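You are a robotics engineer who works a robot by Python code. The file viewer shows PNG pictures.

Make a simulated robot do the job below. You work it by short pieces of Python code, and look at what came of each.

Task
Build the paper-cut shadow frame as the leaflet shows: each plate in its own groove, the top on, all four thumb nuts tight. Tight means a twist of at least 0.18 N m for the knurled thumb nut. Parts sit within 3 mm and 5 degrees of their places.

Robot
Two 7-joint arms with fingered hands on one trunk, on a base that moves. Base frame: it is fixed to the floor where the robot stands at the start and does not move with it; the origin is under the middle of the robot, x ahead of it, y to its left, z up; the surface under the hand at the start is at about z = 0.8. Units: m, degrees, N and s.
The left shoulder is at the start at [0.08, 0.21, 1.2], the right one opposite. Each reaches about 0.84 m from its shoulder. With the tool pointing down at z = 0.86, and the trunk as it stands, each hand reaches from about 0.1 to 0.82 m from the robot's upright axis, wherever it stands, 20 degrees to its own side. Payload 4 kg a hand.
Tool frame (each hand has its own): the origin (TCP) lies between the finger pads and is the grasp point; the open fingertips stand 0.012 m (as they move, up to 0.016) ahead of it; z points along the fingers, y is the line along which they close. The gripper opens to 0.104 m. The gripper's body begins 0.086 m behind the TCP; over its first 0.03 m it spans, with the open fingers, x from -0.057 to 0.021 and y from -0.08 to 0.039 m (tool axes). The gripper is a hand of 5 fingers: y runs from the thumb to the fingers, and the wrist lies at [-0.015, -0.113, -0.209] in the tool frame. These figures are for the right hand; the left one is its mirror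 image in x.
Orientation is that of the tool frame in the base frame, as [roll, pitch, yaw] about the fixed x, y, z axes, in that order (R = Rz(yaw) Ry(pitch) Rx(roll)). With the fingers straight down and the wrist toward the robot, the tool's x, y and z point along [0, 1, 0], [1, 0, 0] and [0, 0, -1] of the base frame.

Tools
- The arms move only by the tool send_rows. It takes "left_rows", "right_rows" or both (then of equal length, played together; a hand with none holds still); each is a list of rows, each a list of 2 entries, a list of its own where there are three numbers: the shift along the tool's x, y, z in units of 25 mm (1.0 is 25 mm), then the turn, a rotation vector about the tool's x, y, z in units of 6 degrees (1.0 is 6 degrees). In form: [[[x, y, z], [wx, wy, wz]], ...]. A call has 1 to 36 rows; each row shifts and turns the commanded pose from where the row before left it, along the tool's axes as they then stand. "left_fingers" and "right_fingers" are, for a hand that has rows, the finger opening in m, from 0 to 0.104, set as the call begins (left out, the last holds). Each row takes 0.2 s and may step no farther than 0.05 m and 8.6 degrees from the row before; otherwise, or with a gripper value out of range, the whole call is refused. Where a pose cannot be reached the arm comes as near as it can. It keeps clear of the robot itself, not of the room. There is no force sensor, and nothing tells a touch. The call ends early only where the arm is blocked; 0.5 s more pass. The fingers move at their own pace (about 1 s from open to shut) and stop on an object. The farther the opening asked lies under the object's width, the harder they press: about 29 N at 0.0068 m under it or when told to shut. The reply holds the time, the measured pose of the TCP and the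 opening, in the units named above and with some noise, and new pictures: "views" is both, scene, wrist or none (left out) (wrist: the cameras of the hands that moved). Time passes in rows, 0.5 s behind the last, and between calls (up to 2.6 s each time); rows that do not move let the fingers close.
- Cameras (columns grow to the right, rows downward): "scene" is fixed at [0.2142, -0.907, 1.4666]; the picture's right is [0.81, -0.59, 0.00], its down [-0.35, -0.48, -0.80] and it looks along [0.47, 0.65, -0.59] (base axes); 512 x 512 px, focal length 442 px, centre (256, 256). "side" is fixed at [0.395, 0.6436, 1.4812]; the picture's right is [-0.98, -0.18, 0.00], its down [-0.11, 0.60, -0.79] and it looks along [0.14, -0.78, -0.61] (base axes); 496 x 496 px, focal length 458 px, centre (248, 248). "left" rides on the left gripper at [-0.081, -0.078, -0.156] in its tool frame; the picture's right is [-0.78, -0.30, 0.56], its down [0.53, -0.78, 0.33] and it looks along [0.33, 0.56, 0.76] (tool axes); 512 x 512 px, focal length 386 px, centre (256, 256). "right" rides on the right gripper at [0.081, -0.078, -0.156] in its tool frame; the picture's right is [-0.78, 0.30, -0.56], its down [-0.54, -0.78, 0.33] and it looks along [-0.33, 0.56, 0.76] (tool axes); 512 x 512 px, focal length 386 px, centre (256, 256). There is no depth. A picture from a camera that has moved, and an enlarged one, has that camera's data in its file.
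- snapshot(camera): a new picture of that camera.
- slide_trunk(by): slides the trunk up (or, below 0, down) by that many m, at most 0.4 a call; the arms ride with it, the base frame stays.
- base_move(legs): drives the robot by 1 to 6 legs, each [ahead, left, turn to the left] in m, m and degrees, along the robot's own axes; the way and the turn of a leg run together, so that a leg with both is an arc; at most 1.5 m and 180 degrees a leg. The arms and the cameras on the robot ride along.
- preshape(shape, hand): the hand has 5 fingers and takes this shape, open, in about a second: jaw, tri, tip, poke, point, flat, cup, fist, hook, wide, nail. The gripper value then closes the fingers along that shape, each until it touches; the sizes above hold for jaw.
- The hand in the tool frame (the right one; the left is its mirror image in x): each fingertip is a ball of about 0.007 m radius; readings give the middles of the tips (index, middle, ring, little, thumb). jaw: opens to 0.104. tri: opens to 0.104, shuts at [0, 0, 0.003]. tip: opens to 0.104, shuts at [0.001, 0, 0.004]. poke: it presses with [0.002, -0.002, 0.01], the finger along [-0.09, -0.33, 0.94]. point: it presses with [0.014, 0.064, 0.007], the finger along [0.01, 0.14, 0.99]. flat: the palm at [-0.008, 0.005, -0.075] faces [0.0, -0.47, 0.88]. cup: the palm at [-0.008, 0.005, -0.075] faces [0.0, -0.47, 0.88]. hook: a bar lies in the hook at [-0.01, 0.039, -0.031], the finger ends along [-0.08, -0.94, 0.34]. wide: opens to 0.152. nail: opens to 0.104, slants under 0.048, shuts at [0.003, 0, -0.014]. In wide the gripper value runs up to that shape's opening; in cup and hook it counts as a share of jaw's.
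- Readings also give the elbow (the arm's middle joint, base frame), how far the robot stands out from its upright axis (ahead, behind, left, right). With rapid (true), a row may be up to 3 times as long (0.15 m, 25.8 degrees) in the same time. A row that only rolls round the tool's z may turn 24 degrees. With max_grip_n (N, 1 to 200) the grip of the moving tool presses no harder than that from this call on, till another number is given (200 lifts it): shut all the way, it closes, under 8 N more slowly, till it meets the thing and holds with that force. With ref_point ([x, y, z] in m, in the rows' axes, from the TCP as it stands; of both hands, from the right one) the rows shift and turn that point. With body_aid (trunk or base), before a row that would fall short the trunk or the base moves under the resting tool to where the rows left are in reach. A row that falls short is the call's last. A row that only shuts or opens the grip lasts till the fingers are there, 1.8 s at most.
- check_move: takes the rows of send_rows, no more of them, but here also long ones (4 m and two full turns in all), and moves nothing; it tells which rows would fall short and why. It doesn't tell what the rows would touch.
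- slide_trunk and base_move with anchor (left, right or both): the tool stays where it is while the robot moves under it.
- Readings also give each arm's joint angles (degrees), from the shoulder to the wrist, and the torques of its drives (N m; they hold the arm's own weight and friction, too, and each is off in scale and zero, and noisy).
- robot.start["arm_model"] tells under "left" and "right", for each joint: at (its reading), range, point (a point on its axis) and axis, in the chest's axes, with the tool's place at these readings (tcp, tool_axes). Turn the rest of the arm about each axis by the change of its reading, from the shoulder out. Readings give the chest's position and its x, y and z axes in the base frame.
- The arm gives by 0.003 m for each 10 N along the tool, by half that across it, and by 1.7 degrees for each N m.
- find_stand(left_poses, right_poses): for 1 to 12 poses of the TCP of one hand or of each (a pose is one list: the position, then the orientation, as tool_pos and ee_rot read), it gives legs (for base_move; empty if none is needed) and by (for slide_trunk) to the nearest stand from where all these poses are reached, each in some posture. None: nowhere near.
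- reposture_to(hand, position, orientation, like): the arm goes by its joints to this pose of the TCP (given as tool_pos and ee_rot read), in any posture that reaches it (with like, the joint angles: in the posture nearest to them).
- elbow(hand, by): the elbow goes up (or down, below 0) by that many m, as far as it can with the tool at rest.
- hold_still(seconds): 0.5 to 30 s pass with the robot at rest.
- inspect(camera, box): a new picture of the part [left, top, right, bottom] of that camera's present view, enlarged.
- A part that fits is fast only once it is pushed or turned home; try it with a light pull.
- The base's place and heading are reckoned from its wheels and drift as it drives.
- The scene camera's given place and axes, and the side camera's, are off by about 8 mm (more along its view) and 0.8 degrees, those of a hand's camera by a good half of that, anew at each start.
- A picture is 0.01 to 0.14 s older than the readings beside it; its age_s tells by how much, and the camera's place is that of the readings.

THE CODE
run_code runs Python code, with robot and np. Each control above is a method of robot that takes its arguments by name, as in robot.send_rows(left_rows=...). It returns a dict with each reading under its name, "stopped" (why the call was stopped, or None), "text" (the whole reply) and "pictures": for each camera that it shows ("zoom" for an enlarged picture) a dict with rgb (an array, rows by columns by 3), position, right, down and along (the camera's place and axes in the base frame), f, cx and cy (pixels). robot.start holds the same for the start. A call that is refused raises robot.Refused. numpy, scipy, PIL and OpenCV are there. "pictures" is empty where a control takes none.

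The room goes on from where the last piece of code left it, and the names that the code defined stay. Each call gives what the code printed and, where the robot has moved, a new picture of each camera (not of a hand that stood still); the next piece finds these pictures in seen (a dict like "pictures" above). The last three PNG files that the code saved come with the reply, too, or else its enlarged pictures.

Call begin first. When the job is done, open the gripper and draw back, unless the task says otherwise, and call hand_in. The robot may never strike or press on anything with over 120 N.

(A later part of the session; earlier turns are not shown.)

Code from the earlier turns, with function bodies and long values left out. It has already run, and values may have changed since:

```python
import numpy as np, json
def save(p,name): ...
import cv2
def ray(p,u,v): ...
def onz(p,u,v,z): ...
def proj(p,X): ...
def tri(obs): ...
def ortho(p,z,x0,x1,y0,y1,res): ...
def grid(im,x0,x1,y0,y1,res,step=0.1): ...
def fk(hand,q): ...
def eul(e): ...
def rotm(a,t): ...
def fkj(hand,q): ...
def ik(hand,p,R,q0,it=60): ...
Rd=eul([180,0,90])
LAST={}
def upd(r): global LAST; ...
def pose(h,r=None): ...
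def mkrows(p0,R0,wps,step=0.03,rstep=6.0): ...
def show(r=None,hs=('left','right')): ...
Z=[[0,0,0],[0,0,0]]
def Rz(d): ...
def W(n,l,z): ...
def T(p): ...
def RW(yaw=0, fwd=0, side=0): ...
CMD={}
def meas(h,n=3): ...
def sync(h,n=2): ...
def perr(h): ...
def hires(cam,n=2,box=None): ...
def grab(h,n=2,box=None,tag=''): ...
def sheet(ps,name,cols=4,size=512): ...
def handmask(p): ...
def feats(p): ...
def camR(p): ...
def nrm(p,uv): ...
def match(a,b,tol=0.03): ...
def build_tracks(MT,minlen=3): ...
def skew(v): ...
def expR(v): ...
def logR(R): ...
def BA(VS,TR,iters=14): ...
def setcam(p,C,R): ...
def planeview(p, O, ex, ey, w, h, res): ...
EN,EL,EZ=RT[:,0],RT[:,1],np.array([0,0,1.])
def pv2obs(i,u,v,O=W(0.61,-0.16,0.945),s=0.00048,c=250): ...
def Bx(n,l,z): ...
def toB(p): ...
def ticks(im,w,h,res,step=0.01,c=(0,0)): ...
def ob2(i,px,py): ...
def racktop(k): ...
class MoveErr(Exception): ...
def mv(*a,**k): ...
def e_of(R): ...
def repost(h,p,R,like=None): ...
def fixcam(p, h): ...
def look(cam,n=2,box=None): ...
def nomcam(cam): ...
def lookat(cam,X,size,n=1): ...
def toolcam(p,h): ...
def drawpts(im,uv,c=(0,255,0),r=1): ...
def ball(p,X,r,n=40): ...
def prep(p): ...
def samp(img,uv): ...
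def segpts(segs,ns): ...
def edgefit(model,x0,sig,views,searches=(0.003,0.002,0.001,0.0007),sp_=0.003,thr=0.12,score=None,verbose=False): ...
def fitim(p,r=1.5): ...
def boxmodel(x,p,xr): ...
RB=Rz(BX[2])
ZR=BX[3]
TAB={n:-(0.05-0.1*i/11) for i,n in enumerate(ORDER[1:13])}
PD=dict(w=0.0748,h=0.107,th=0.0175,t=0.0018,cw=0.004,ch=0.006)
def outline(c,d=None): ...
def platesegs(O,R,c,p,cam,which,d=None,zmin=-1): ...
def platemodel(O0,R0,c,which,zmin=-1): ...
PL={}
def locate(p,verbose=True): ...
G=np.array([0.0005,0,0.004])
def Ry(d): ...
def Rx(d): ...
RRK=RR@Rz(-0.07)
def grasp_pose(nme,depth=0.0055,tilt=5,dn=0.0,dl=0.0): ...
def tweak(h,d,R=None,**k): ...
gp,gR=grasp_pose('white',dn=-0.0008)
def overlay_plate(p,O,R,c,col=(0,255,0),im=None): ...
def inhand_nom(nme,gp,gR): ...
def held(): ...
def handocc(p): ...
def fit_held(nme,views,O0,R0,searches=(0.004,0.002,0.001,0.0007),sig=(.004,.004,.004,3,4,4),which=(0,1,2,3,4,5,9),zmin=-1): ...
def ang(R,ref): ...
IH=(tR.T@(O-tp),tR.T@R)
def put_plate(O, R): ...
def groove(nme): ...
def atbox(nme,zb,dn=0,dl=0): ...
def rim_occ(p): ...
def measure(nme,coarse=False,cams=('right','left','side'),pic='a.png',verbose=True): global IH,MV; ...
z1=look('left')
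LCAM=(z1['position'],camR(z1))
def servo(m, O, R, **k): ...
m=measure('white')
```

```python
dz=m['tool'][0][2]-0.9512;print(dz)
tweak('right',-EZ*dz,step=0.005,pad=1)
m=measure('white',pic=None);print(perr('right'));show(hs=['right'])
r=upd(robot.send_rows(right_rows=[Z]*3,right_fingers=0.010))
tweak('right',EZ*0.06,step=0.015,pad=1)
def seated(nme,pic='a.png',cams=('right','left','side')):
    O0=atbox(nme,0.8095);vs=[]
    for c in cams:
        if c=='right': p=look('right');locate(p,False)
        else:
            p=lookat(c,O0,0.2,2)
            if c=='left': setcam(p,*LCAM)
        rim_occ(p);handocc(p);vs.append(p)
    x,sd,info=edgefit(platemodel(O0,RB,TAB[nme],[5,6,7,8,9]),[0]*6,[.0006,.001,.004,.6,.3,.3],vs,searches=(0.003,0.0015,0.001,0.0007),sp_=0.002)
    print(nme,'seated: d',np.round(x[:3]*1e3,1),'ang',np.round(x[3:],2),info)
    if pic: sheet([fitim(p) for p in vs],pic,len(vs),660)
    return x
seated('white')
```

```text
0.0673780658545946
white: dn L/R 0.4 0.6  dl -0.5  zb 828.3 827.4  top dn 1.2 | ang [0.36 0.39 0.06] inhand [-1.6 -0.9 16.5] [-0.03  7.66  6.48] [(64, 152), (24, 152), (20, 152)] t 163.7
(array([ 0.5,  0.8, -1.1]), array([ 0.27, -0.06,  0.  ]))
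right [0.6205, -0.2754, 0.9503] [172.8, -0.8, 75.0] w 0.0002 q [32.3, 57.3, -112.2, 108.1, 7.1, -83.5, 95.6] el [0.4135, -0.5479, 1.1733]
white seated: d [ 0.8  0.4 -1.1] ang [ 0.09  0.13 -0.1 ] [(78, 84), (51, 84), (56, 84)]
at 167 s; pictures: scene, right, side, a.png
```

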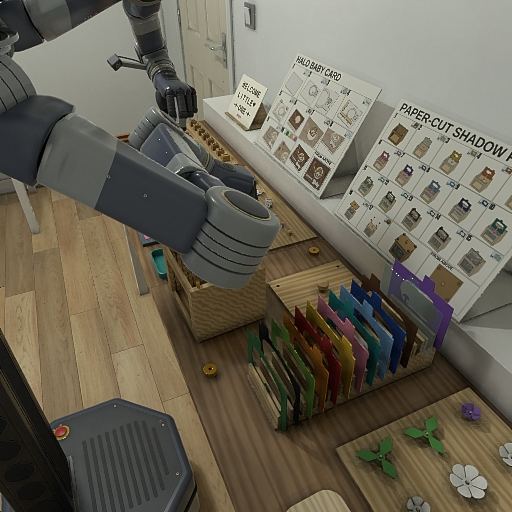

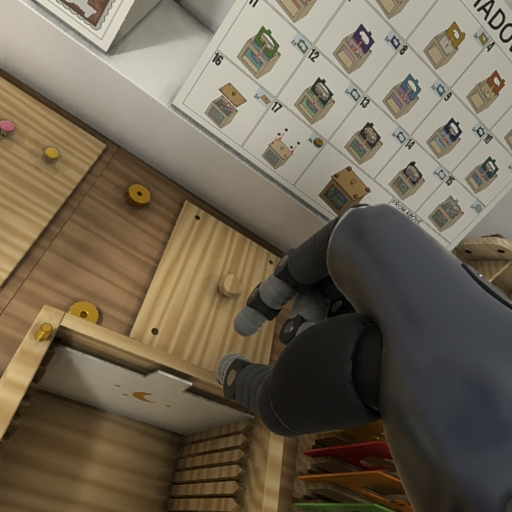

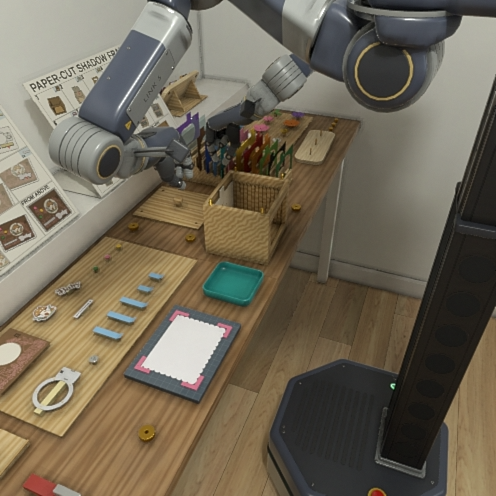

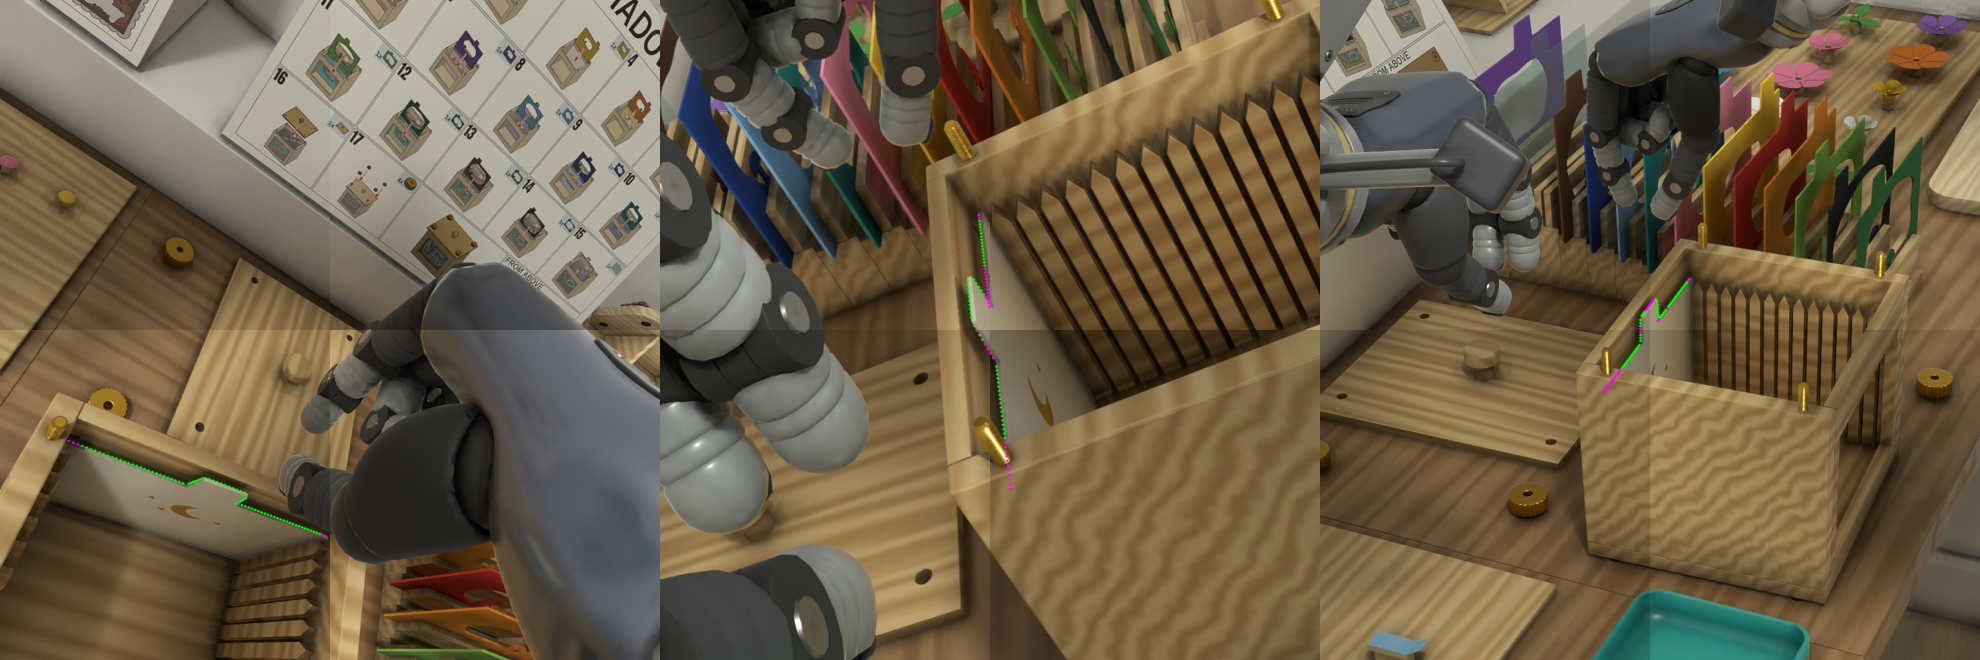

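```python
def approach(nme,shape,depth=0.007,tilt=6,dn=0.0,dl=0.0,yaw=0,pic='a.png',w=0.0065):
    global gp,gR,IH
    O,R=PL[nme];P=O+R@[dn,TAB[nme]+dl,PD['th']-depth];gR=RRK@Rz(yaw)@Ry(-tilt)@Rd;gp=P-gR@G
    p0,R0=CMD['right'];zc=max(p0[2],1.04)
    if LAST['right_shape']!=shape: upd(robot.preshape(shape=shape,hand='right'))
    mv('right',[(np.r_[p0[:2],zc],R0),(np.r_[gp[:2],max(gp[2]+0.05,1.02)],gR),(gp+EZ*0.022,gR,0.015)],fingers=w,pad=1)
    z=look('right');locate(z,False);handocc(z);tp=z['tool'][0];err=tp-CMD['right'][0]
    x,sd,info=edgefit(platemodel(O,R,TAB[nme],[5,6,7,8,9]),[0]*6,[.0015,.0007,.0003,.1,.3,.2],[z],searches=(0.002,0.001,0.0007),sp_=0.002)
    d=R@x[:3];print(nme,'hand err',np.round(T(err)*1e3,1),'plate shift',np.round(x[:3]*1e3,1),info,'w',LAST['right_gripper_width'])
    if np.linalg.norm(err)>0.004 or np.linalg.norm(d)>0.003: raise MoveErr('large error')
    PL[nme]=(O+d,R);gp=gp+d;tgt=gp-err
    mv('right',[(tgt+EZ*0.02,gR),(tgt,gR,0.004)],pad=1)
    IH=inhand_nom(nme,gp,gR);f=LAST['right_fingertips'];print('tips',f[0],f[1],f[4],perr('right'))
    if pic:
        zs=[lookat('right',gp,0.06),lookat('scene',gp,0.1),lookat('side',gp,0.1)]
        sheet([overlay_plate(q,*PL[nme],TAB[nme]) for q in zs],pic,3,600)
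approach('yellow','tri');show(hs=['right'])
```

```text
yellow hand err [ 0.6  0.6 -1.4] plate shift [-0.2  0.1 -0. ] [(57, 84)] w 0.0063
tips [0.0096, 0.0102, 0.0042] [-0.0091, 0.0107, 0.004] [0.0004, -0.0118, 0.0035] (array([ 0.7,  1. , -1.3]), array([0.3 , 0.09, 0.14]))
right [0.6017, -0.6019, 0.9472] [174.1, -0.3, 78.5] w 0.0063 q [83.7, 76.8, -118.6, 96.1, 39.3, -26.6, 45.6] el [0.199, -0.6521, 1.2733]
at 174 s; pictures: scene, right, side, a.png
```

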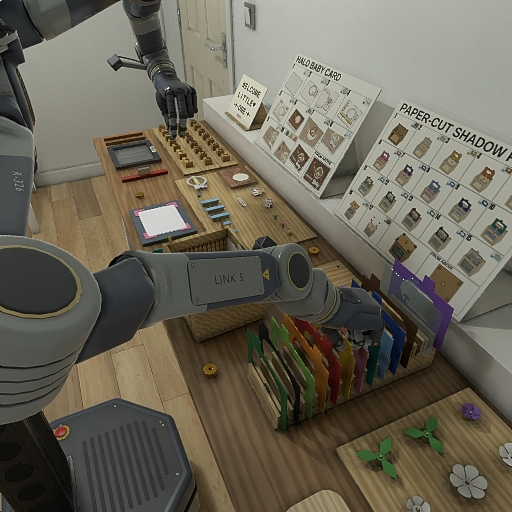

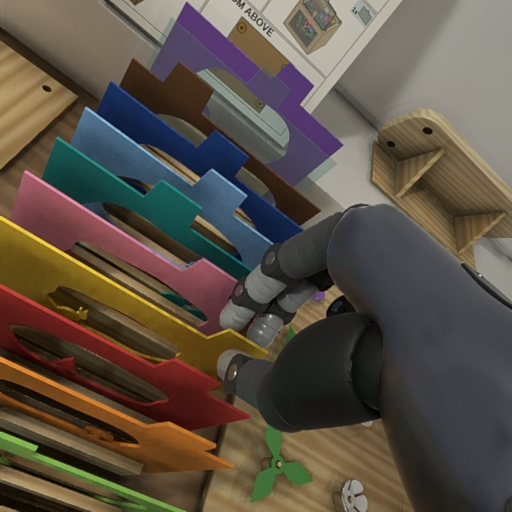

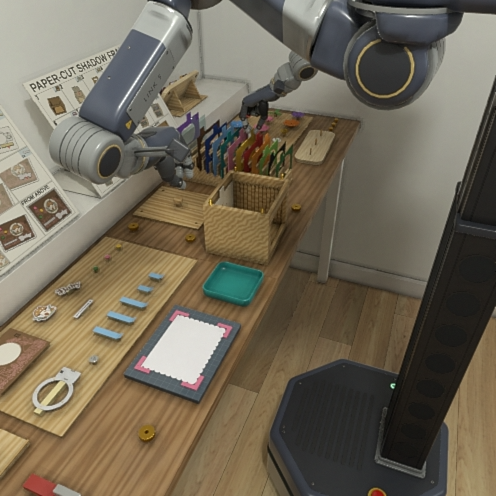

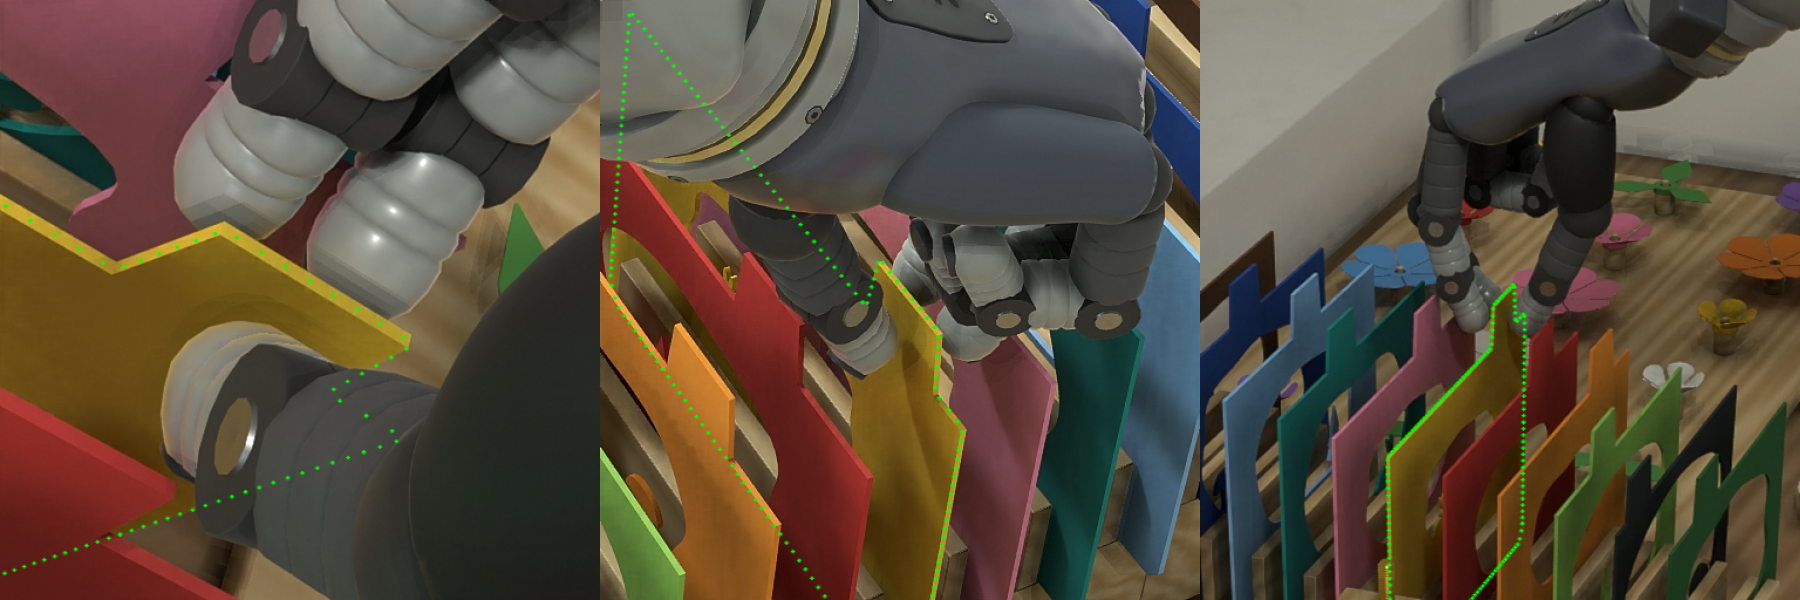

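```python
tweak('right',RRK@[0,-0.0015,0]);gp=gp+RRK@[0,-0.0015,0];IH=inhand_nom('yellow',gp,gR)
def tips():
    f=LAST['right_fingertips'];print('w',LAST['right_gripper_width'],'tips',f[0],f[1],f[4],perr('right'))
r=upd(robot.send_rows(right_rows=[Z]*4,right_fingers=0.0,max_grip_n=15));tips()
tweak('right',EZ*0.036,step=0.004,pad=1);tips()
z=look('right');locate(z);z2=lookat('scene',held()[0]-EZ*0.04,0.22,2)
sheet([overlay_plate(q,*held(),TAB['yellow']) for q in (z,z2)],'a.png',2,900)
```

```text
w 0.0 tips [0.0084, 0.0057, 0.0033] [-0.0093, 0.006, 0.0024] [0.0005, -0.0051, 0.0034] (array([0.2, 0.6, 0.2]), array([0.3 , 0.09, 0.14]))
w 0.0 tips [0.0084, 0.0057, 0.0033] [-0.0093, 0.006, 0.0024] [0.0005, -0.0051, 0.0034] (array([-1.4,  1.4, -0.9]), array([0.2 , 0.1 , 0.14]))
locate right 95 / 110 [-0.  -0.2 -0. ] [-0.04  0.04 -0.02]
at 178 s; pictures: scene, right, side, a.png
```

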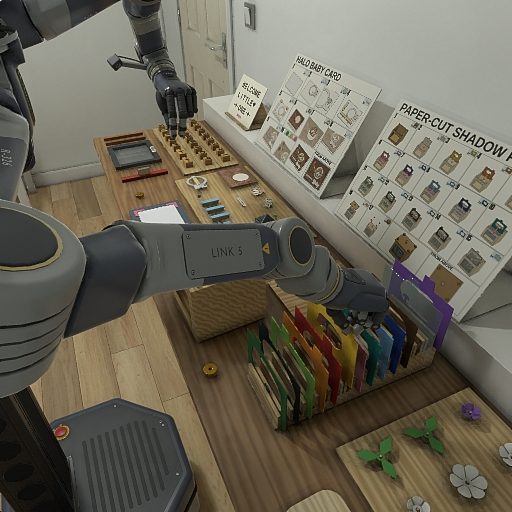

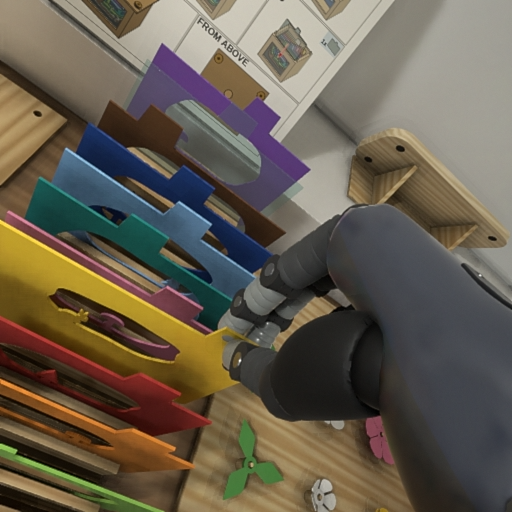

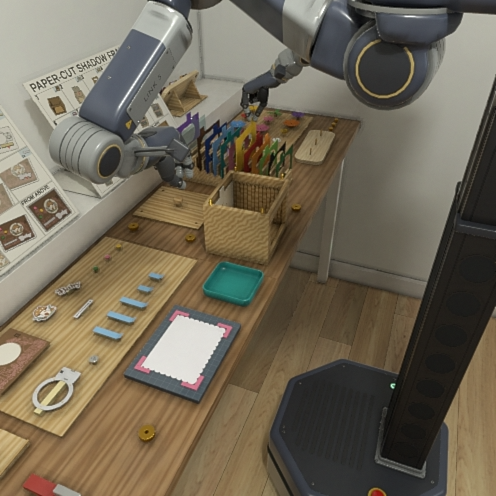

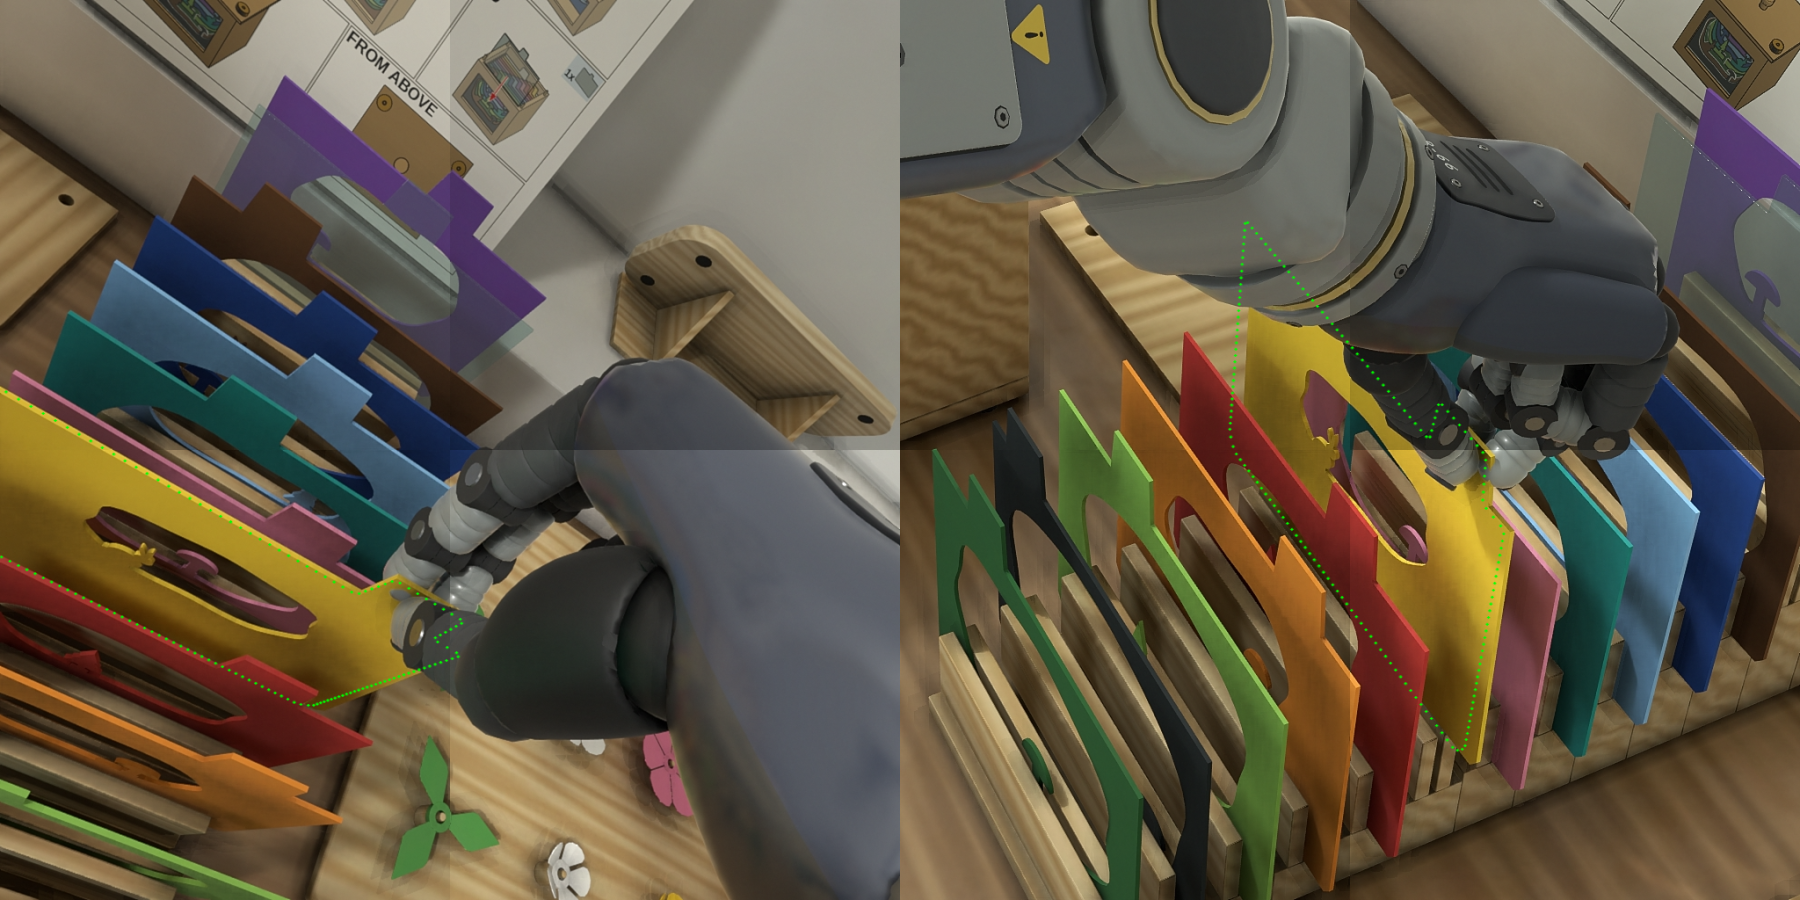

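```python
def q_meas(nme,roll0=0):
    global IH
    z=look('right');locate(z,False);z2=lookat('scene',held()[0]-EZ*0.04,0.22,2)
    tp,tR=z['tool'];O,R=tp+tR@IH[0],tR@IH[1];piv=O+R@[0,TAB[nme],0.011];R=R@Rx(roll0);O=piv-R@[0,TAB[nme],0.011]
    O,R,sd,info=fit_held(nme,[z,z2],O,R,which=(4,5,6,7,8,9));IH=(tR.T@(O-tp),tR.T@R)
    print(ang(R,RRK),info,LAST['time']);return z,z2
q_meas('yellow',-3.5)
upd(robot.hold_still(seconds=3))
z,z2=q_meas('yellow')
sheet([fitim(z),fitim(z2)],'a.png',2,900)
```

```text
[-2.38  0.38 -0.34] [(56, 87), (45, 87)] 178.2
[-2.37  0.39 -0.41] [(56, 88), (46, 88)] 181.2
at 181 s; pictures: scene, side, a.png
```

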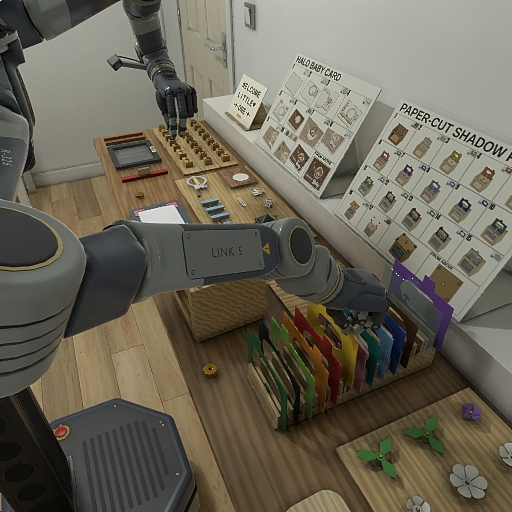

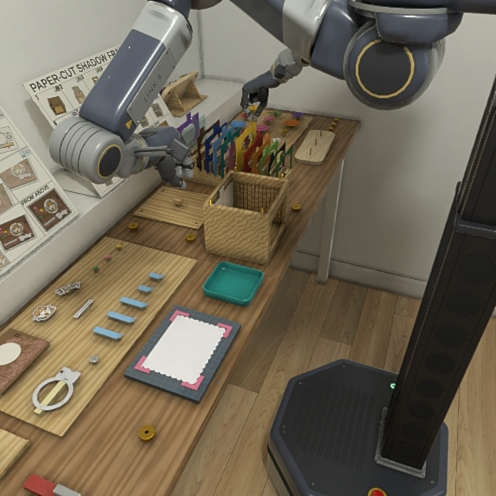

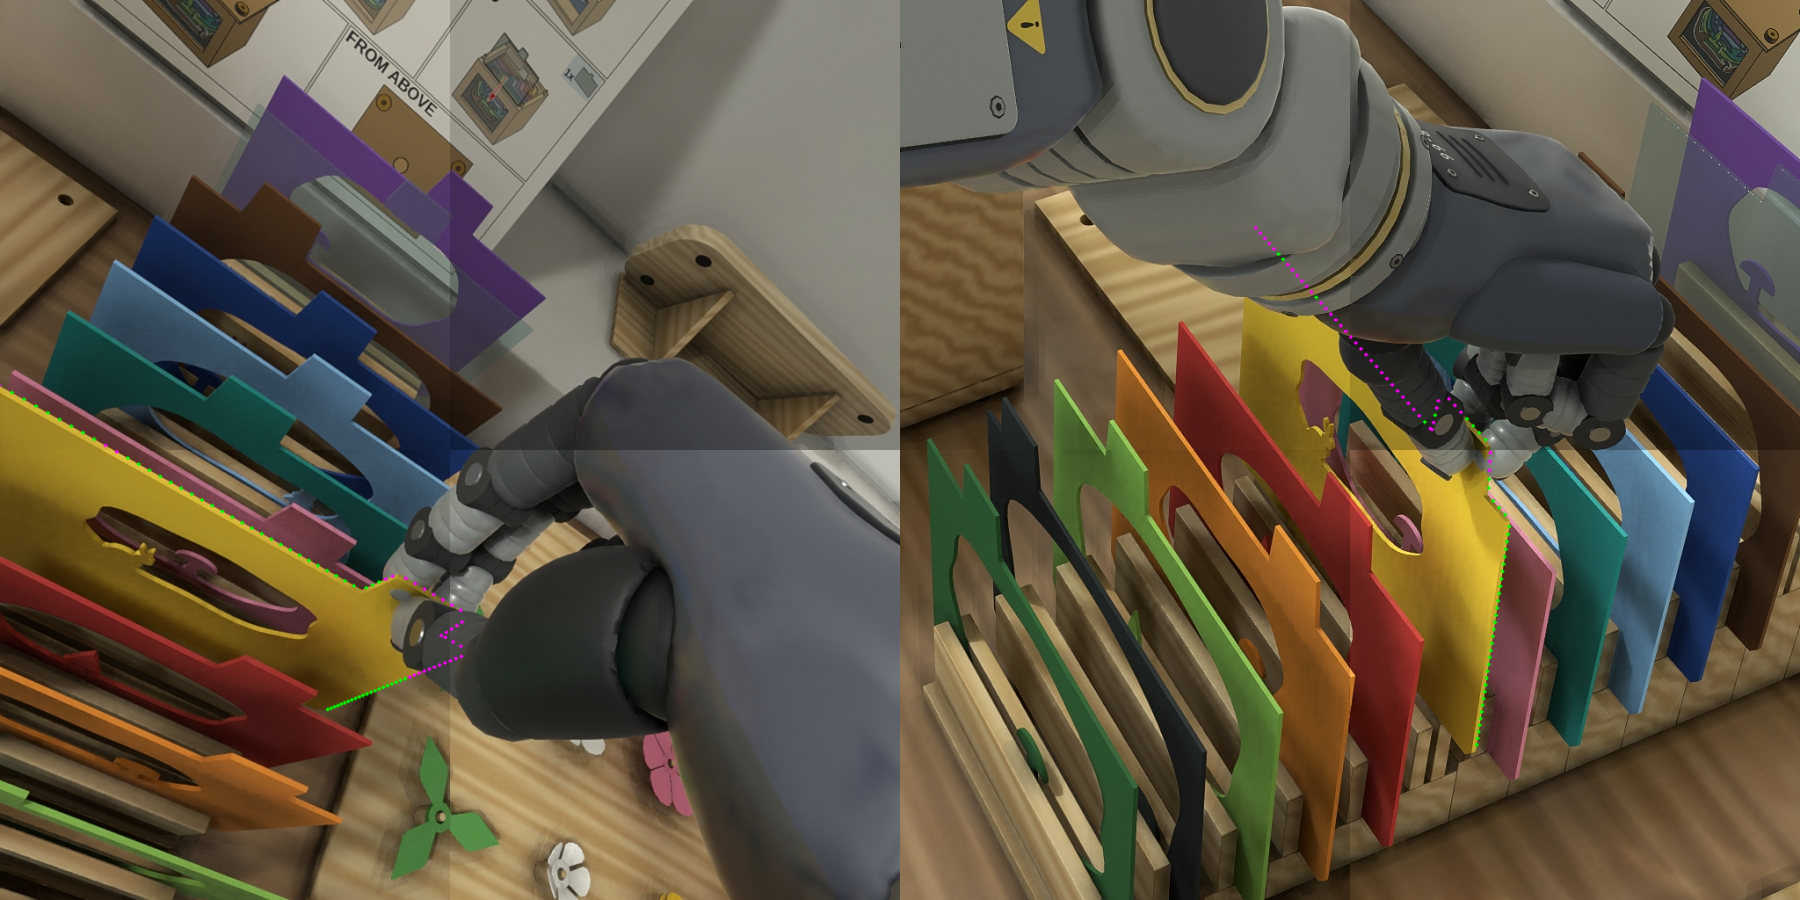

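```python
def carry(nme):
    O,R=held();O=CMD['right'][0]+CMD['right'][1]@IH[0];R=CMD['right'][1]@IH[1]
    zt=max(1.082,PL[nme][0][2]+0.018+PD['h']+0.012)
    O1=O.copy();O1[2]=zt
    mv('right',[put_plate(O1,R)],step=0.012)
    mv('right',[put_plate(atbox(nme,0.975),RB)],step=0.02,pad=1);show(hs=['right'])
def align(nme,pic='a.png'):
    m=measure(nme,coarse=True,pic=None)
    if sum(i[0] for i in m['info'])<170: sheet([fitim(p) for p in MV],pic,len(MV),660);raise MoveErr('poor fit')
    servo(m,atbox(nme,0.965),RB,step=0.008,rstep=1.5)
    tweak('right',-EZ*(0.965-ZR-0.006),step=0.008,pad=1)
    return measure(nme,pic=pic)
carry('yellow');m=align('yellow')
```

```text
right [0.6021, -0.324, 1.0986] [173.8, -2.3, 81.5] w 0.0 q [43.9, 91.5, -99.8, 127.9, 41.2, -76.6, 91.8] el [0.395, -0.6154, 1.3386]
coarse [ 1.  -1.   1.4]
yellow: dn L/R -0.8 2.6  dl 4.1  zb 978.2 975.4  top dn -1.1 | ang [ 1.09 -1.09  1.32] inhand [51.5 -1.5 16.3] [-1.14  5.14  1.23] [(95, 152), (112, 152), (115, 152)] t 187.2
yellow: dn L/R -0.5 0.6  dl 0.5  zb 941.0 941.0  top dn -0.2 | ang [ 0.01 -0.12  0.45] inhand [51.8 -1.6 15.9] [-1.23  5.07  1.18] [(95, 153), (127, 153), (125, 153)] t 189.1
at 189 s; pictures: scene, right, side, a.png
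```

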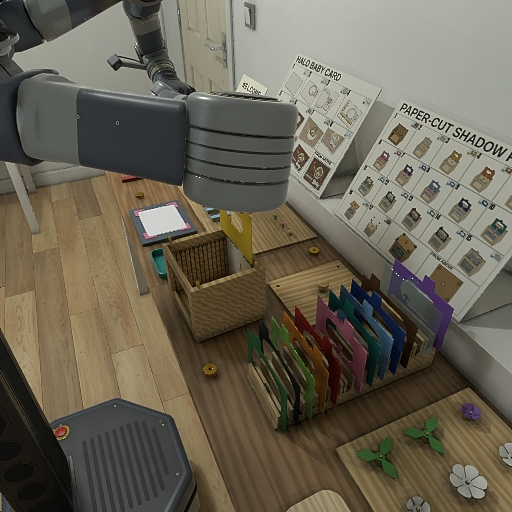

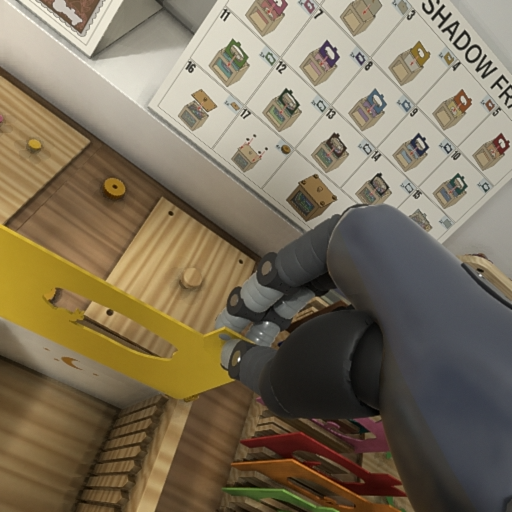

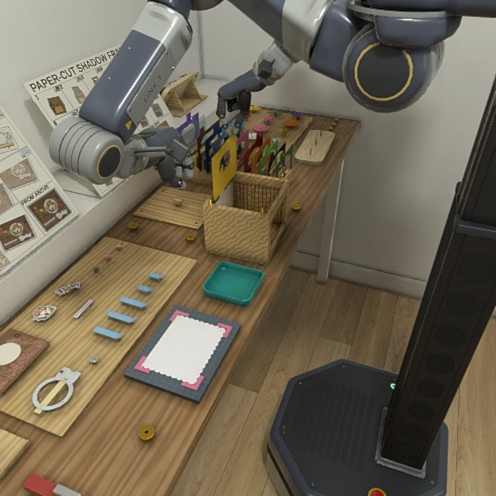

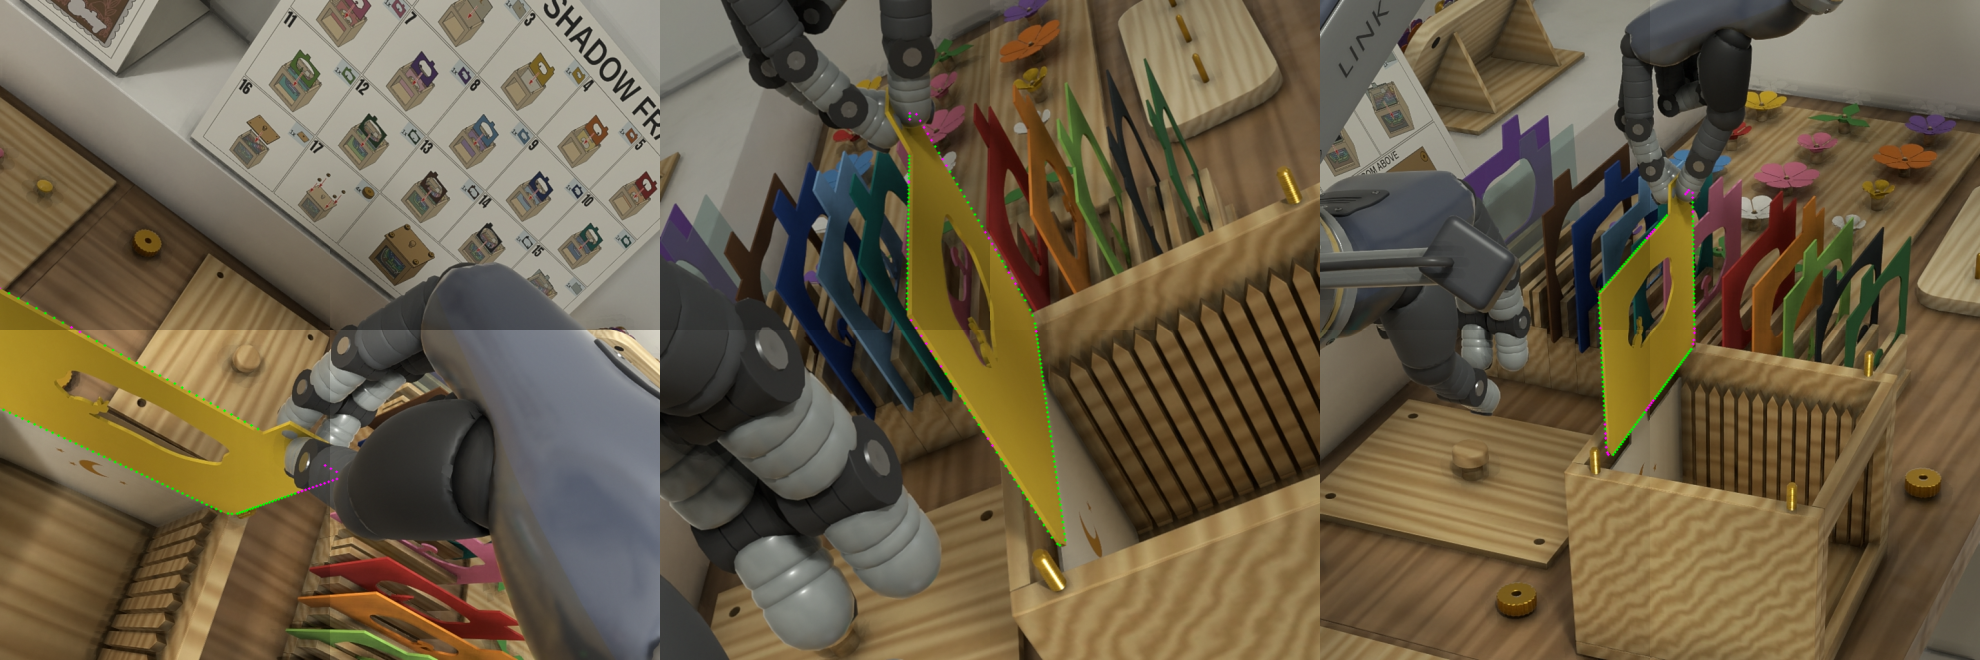

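```python
def insert(nme,m,cams=('right','left','side'),zrel=0.9505):
    g=groove(nme)
    if max(abs(m['bl'][0]-g),abs(m['br'][0]-g),abs(m['bl'][1]+m['br'][1])/2)>0.003: raise MoveErr('not aligned')
    ih0=(IH[0].copy(),IH[1].copy())
    servo(m,atbox(nme,ZR+0.004),RB,step=0.004)
    tweak('right',-EZ*0.040,step=0.004,pad=1)
    m=measure(nme,cams=cams)
    da=abs(ang(IH[1],ih0[1])).max();dp=np.linalg.norm(IH[0]-ih0[0])
    if da>1.3 or dp>0.0025 or max(abs(m['bl'][0]-g),abs(m['br'][0]-g))>0.0015 or max(m['bl'][2],m['br'][2])>0.902: raise MoveErr('plate shifted in the hand')
    dz=m['tool'][0][2]-zrel
    tweak('right',-EZ*dz,step=0.005,pad=1);print('low',perr('right'),LAST['right_elbow'])
    upd(robot.send_rows(right_rows=[Z]*3,right_fingers=0.010))
    tweak('right',EZ*0.06,step=0.015,pad=1)
    return seated(nme)
insert('yellow',m)
```

```text
yellow: dn L/R 0.0 0.2  dl -0.7  zb 898.7 898.9  top dn -0.2 | ang [-0.06 -0.16  0.08] inhand [51.6 -1.8 16.4] [-1.31  4.92  1.33] [(87, 153), (110, 153), (100, 153)] t 192.2
low (array([-1.2,  1.6, -0.4]), array([-0.1 , -0.05,  0.08])) [0.405, -0.6002, 1.2504]
yellow seated: d [ 0.1 -0.8 -1.2] ang [-0.01  0.03 -0.21] [(75, 85), (49, 85), (49, 85)]
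at 199 s; pictures: scene, right, side, a.png
```

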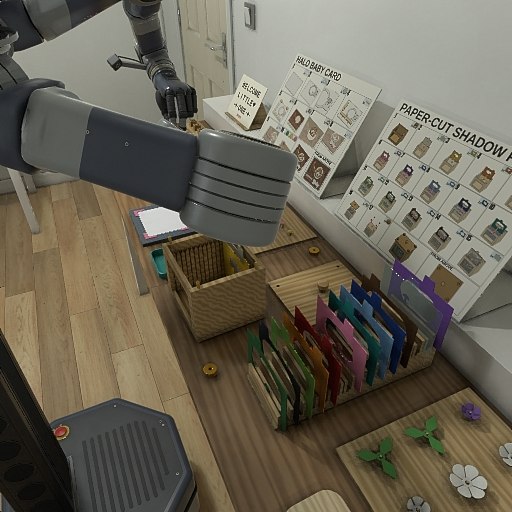

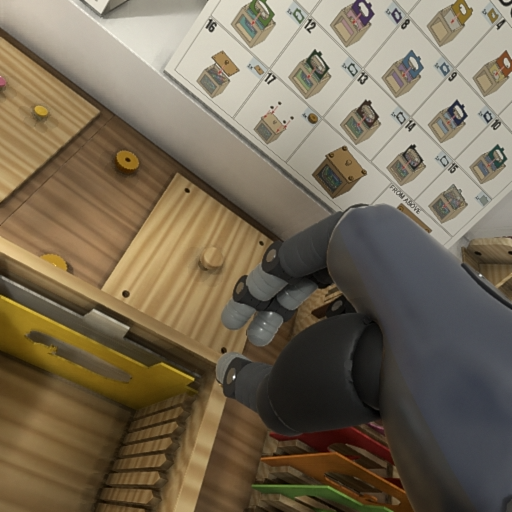

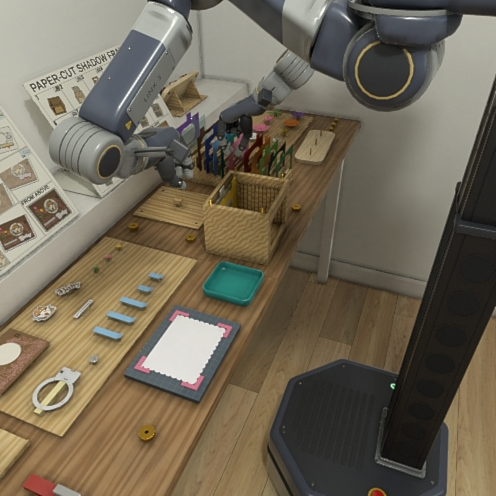

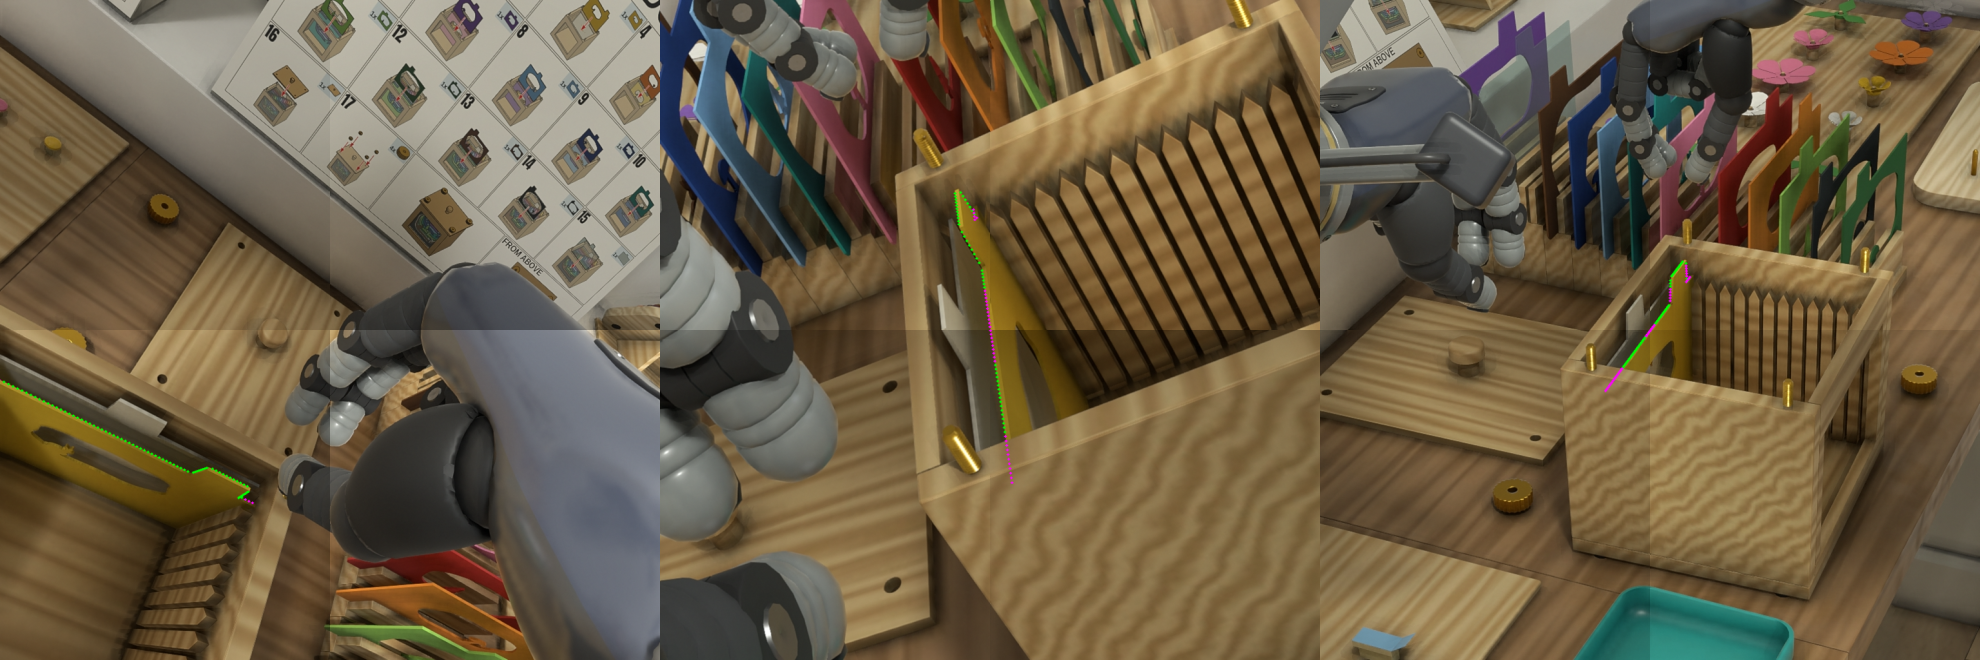

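```python
approach('orange','tri',depth=0.0055,dn=-0.0007,dl=-0.0015);show(hs=['right'])
```

```text
orange hand err [-0.2  1.4 -1.8] plate shift [-0.2 -0.  -0. ] [(57, 85)] w 0.0051
tips [0.0081, 0.0093, 0.0044] [-0.0082, 0.0102, 0.0042] [0.0004, -0.0119, 0.0028] (array([ 0.9,  0.9, -0.8]), array([ 0.11,  0.3 , -0.06]))
right [0.5575, -0.586, 0.9415] [174.3, -0.1, 78.3] w 0.0051 q [85.7, 85.2, -129.8, 104.3, 18.5, -22.6, 72.7] el [0.1902, -0.6549, 1.3127]
at 204 s; pictures: scene, right, side, a.png
```

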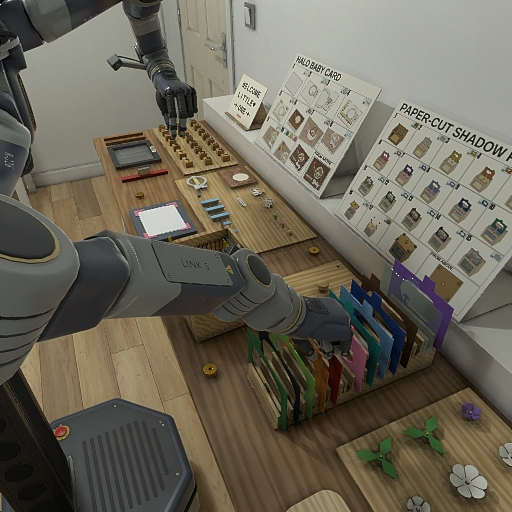

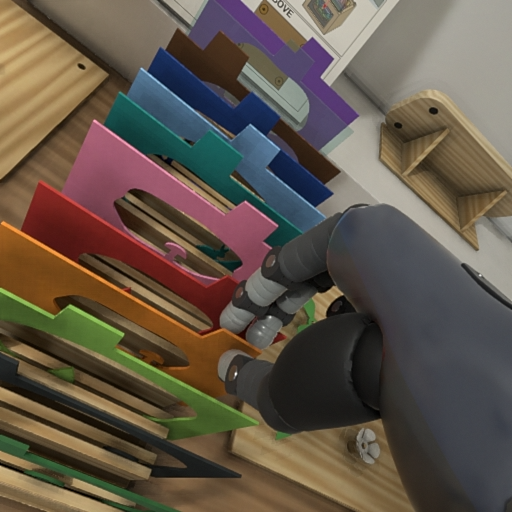

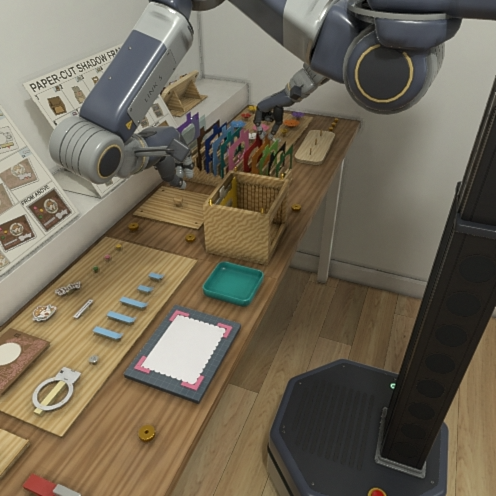

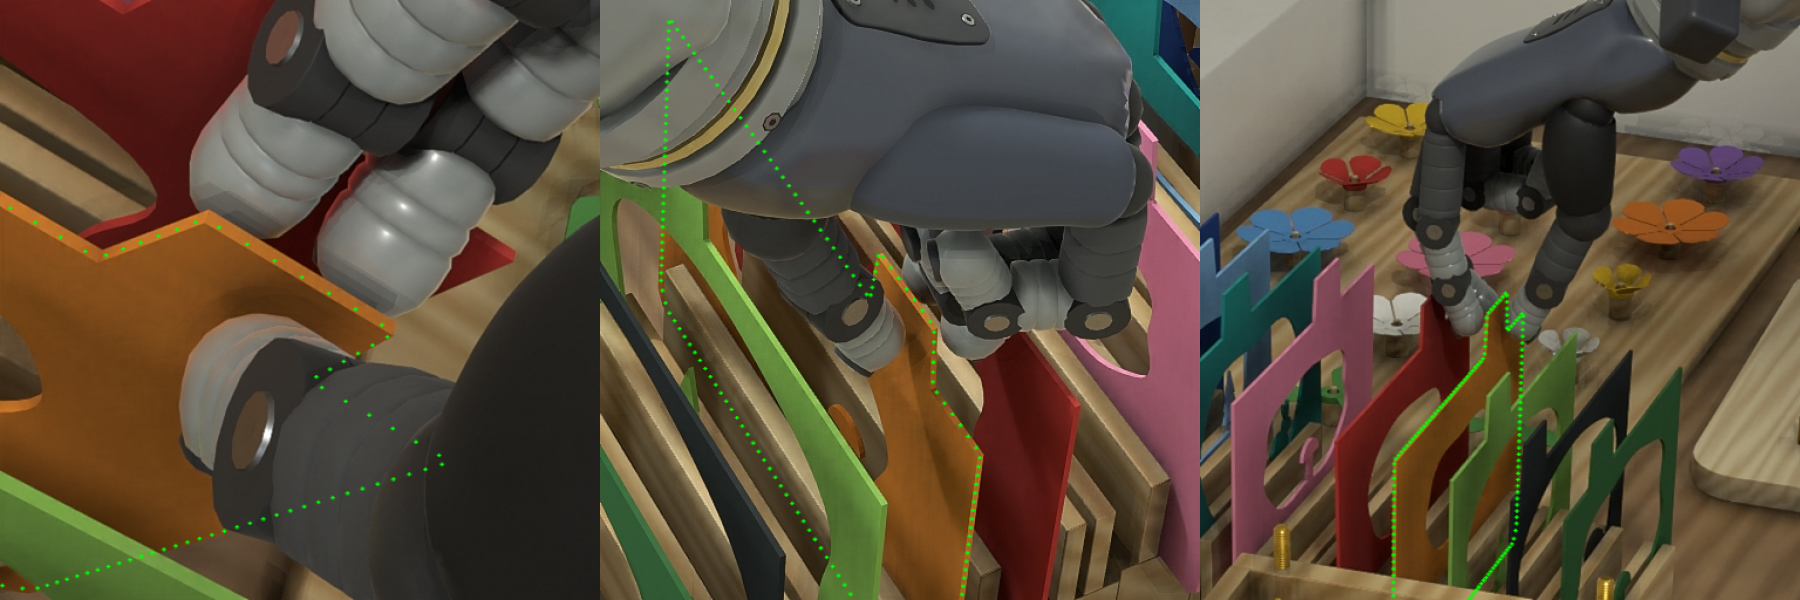

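```python
def grip_lift(nme,force=15):
    upd(robot.send_rows(right_rows=[Z]*4,right_fingers=0.0,max_grip_n=force));tips()
    tweak('right',EZ*0.040,step=0.004,pad=1);tips()
    # is the plate still with the hand?
    z=look('right');locate(z,False);handocc(z);tp,tR=z['tool'];O,R=tp+tR@IH[0],tR@IH[1]
    O,R,sd,info=fit_held(nme,[z],O,R,which=(5,6,7,8,9),sig=(.001,.001,.002,2,1,2));print('lifted',ang(R,RRK),np.round((O-PL[nme][0])*1e3,1),info)
    if info[0][0]<12: save(z,'a.png');raise MoveErr('plate not seen in hand')
tweak('right',RRK@[0,0.0007,0]);gp=gp+RRK@[0,0.0007,0];IH=inhand_nom('orange',gp,gR)
grip_lift('orange');carry('orange');m=align('orange')
```

```text
w 0.0003 tips [0.0085, 0.0035, 0.0034] [-0.0095, 0.005, 0.0035] [-0.0002, -0.0068, 0.0033] (array([ 0.8,  0.6, -0.3]), array([ 0.  ,  0.1 , -0.06]))
w 0.0003 tips [0.0085, 0.0035, 0.0034] [-0.0095, 0.005, 0.0035] [-0.0002, -0.0068, 0.0033] (array([-0.2,  1.9, -1.5]), array([ 0.  ,  0.1 , -0.06]))
lifted [-0.44  0.09  0.18] [-0.4  0.2 39.7] [(34, 56)]
right [0.5926, -0.3116, 1.098] [174.2, -0.1, 81.3] w 0.0003 q [32.6, 37.2, -67.2, 128.4, 8.9, -106.9, 44.6] el [0.3527, -0.494, 1.0816]
coarse [-2.   1.  -0.7]
orange: dn L/R -1.5 -3.1  dl -0.7  zb 971.6 976.4  top dn -0.7 | ang [-1.84  0.85 -0.63] inhand [42.6 -1.1 16.9] [-1.94  6.68 -0.59] [(90, 153), (121, 153), (129, 153)] t 217.3
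orange: dn L/R 0.3 -0.4  dl -0.3  zb 942.1 942.3  top dn 0.1 | ang [-0.05  0.09 -0.27] inhand [42.6 -1.  16.9] [-2.08  6.68 -0.84] [(97, 153), (119, 153), (126, 153)] t 219.2
at 219 s; pictures: scene, right, side, a.png
```

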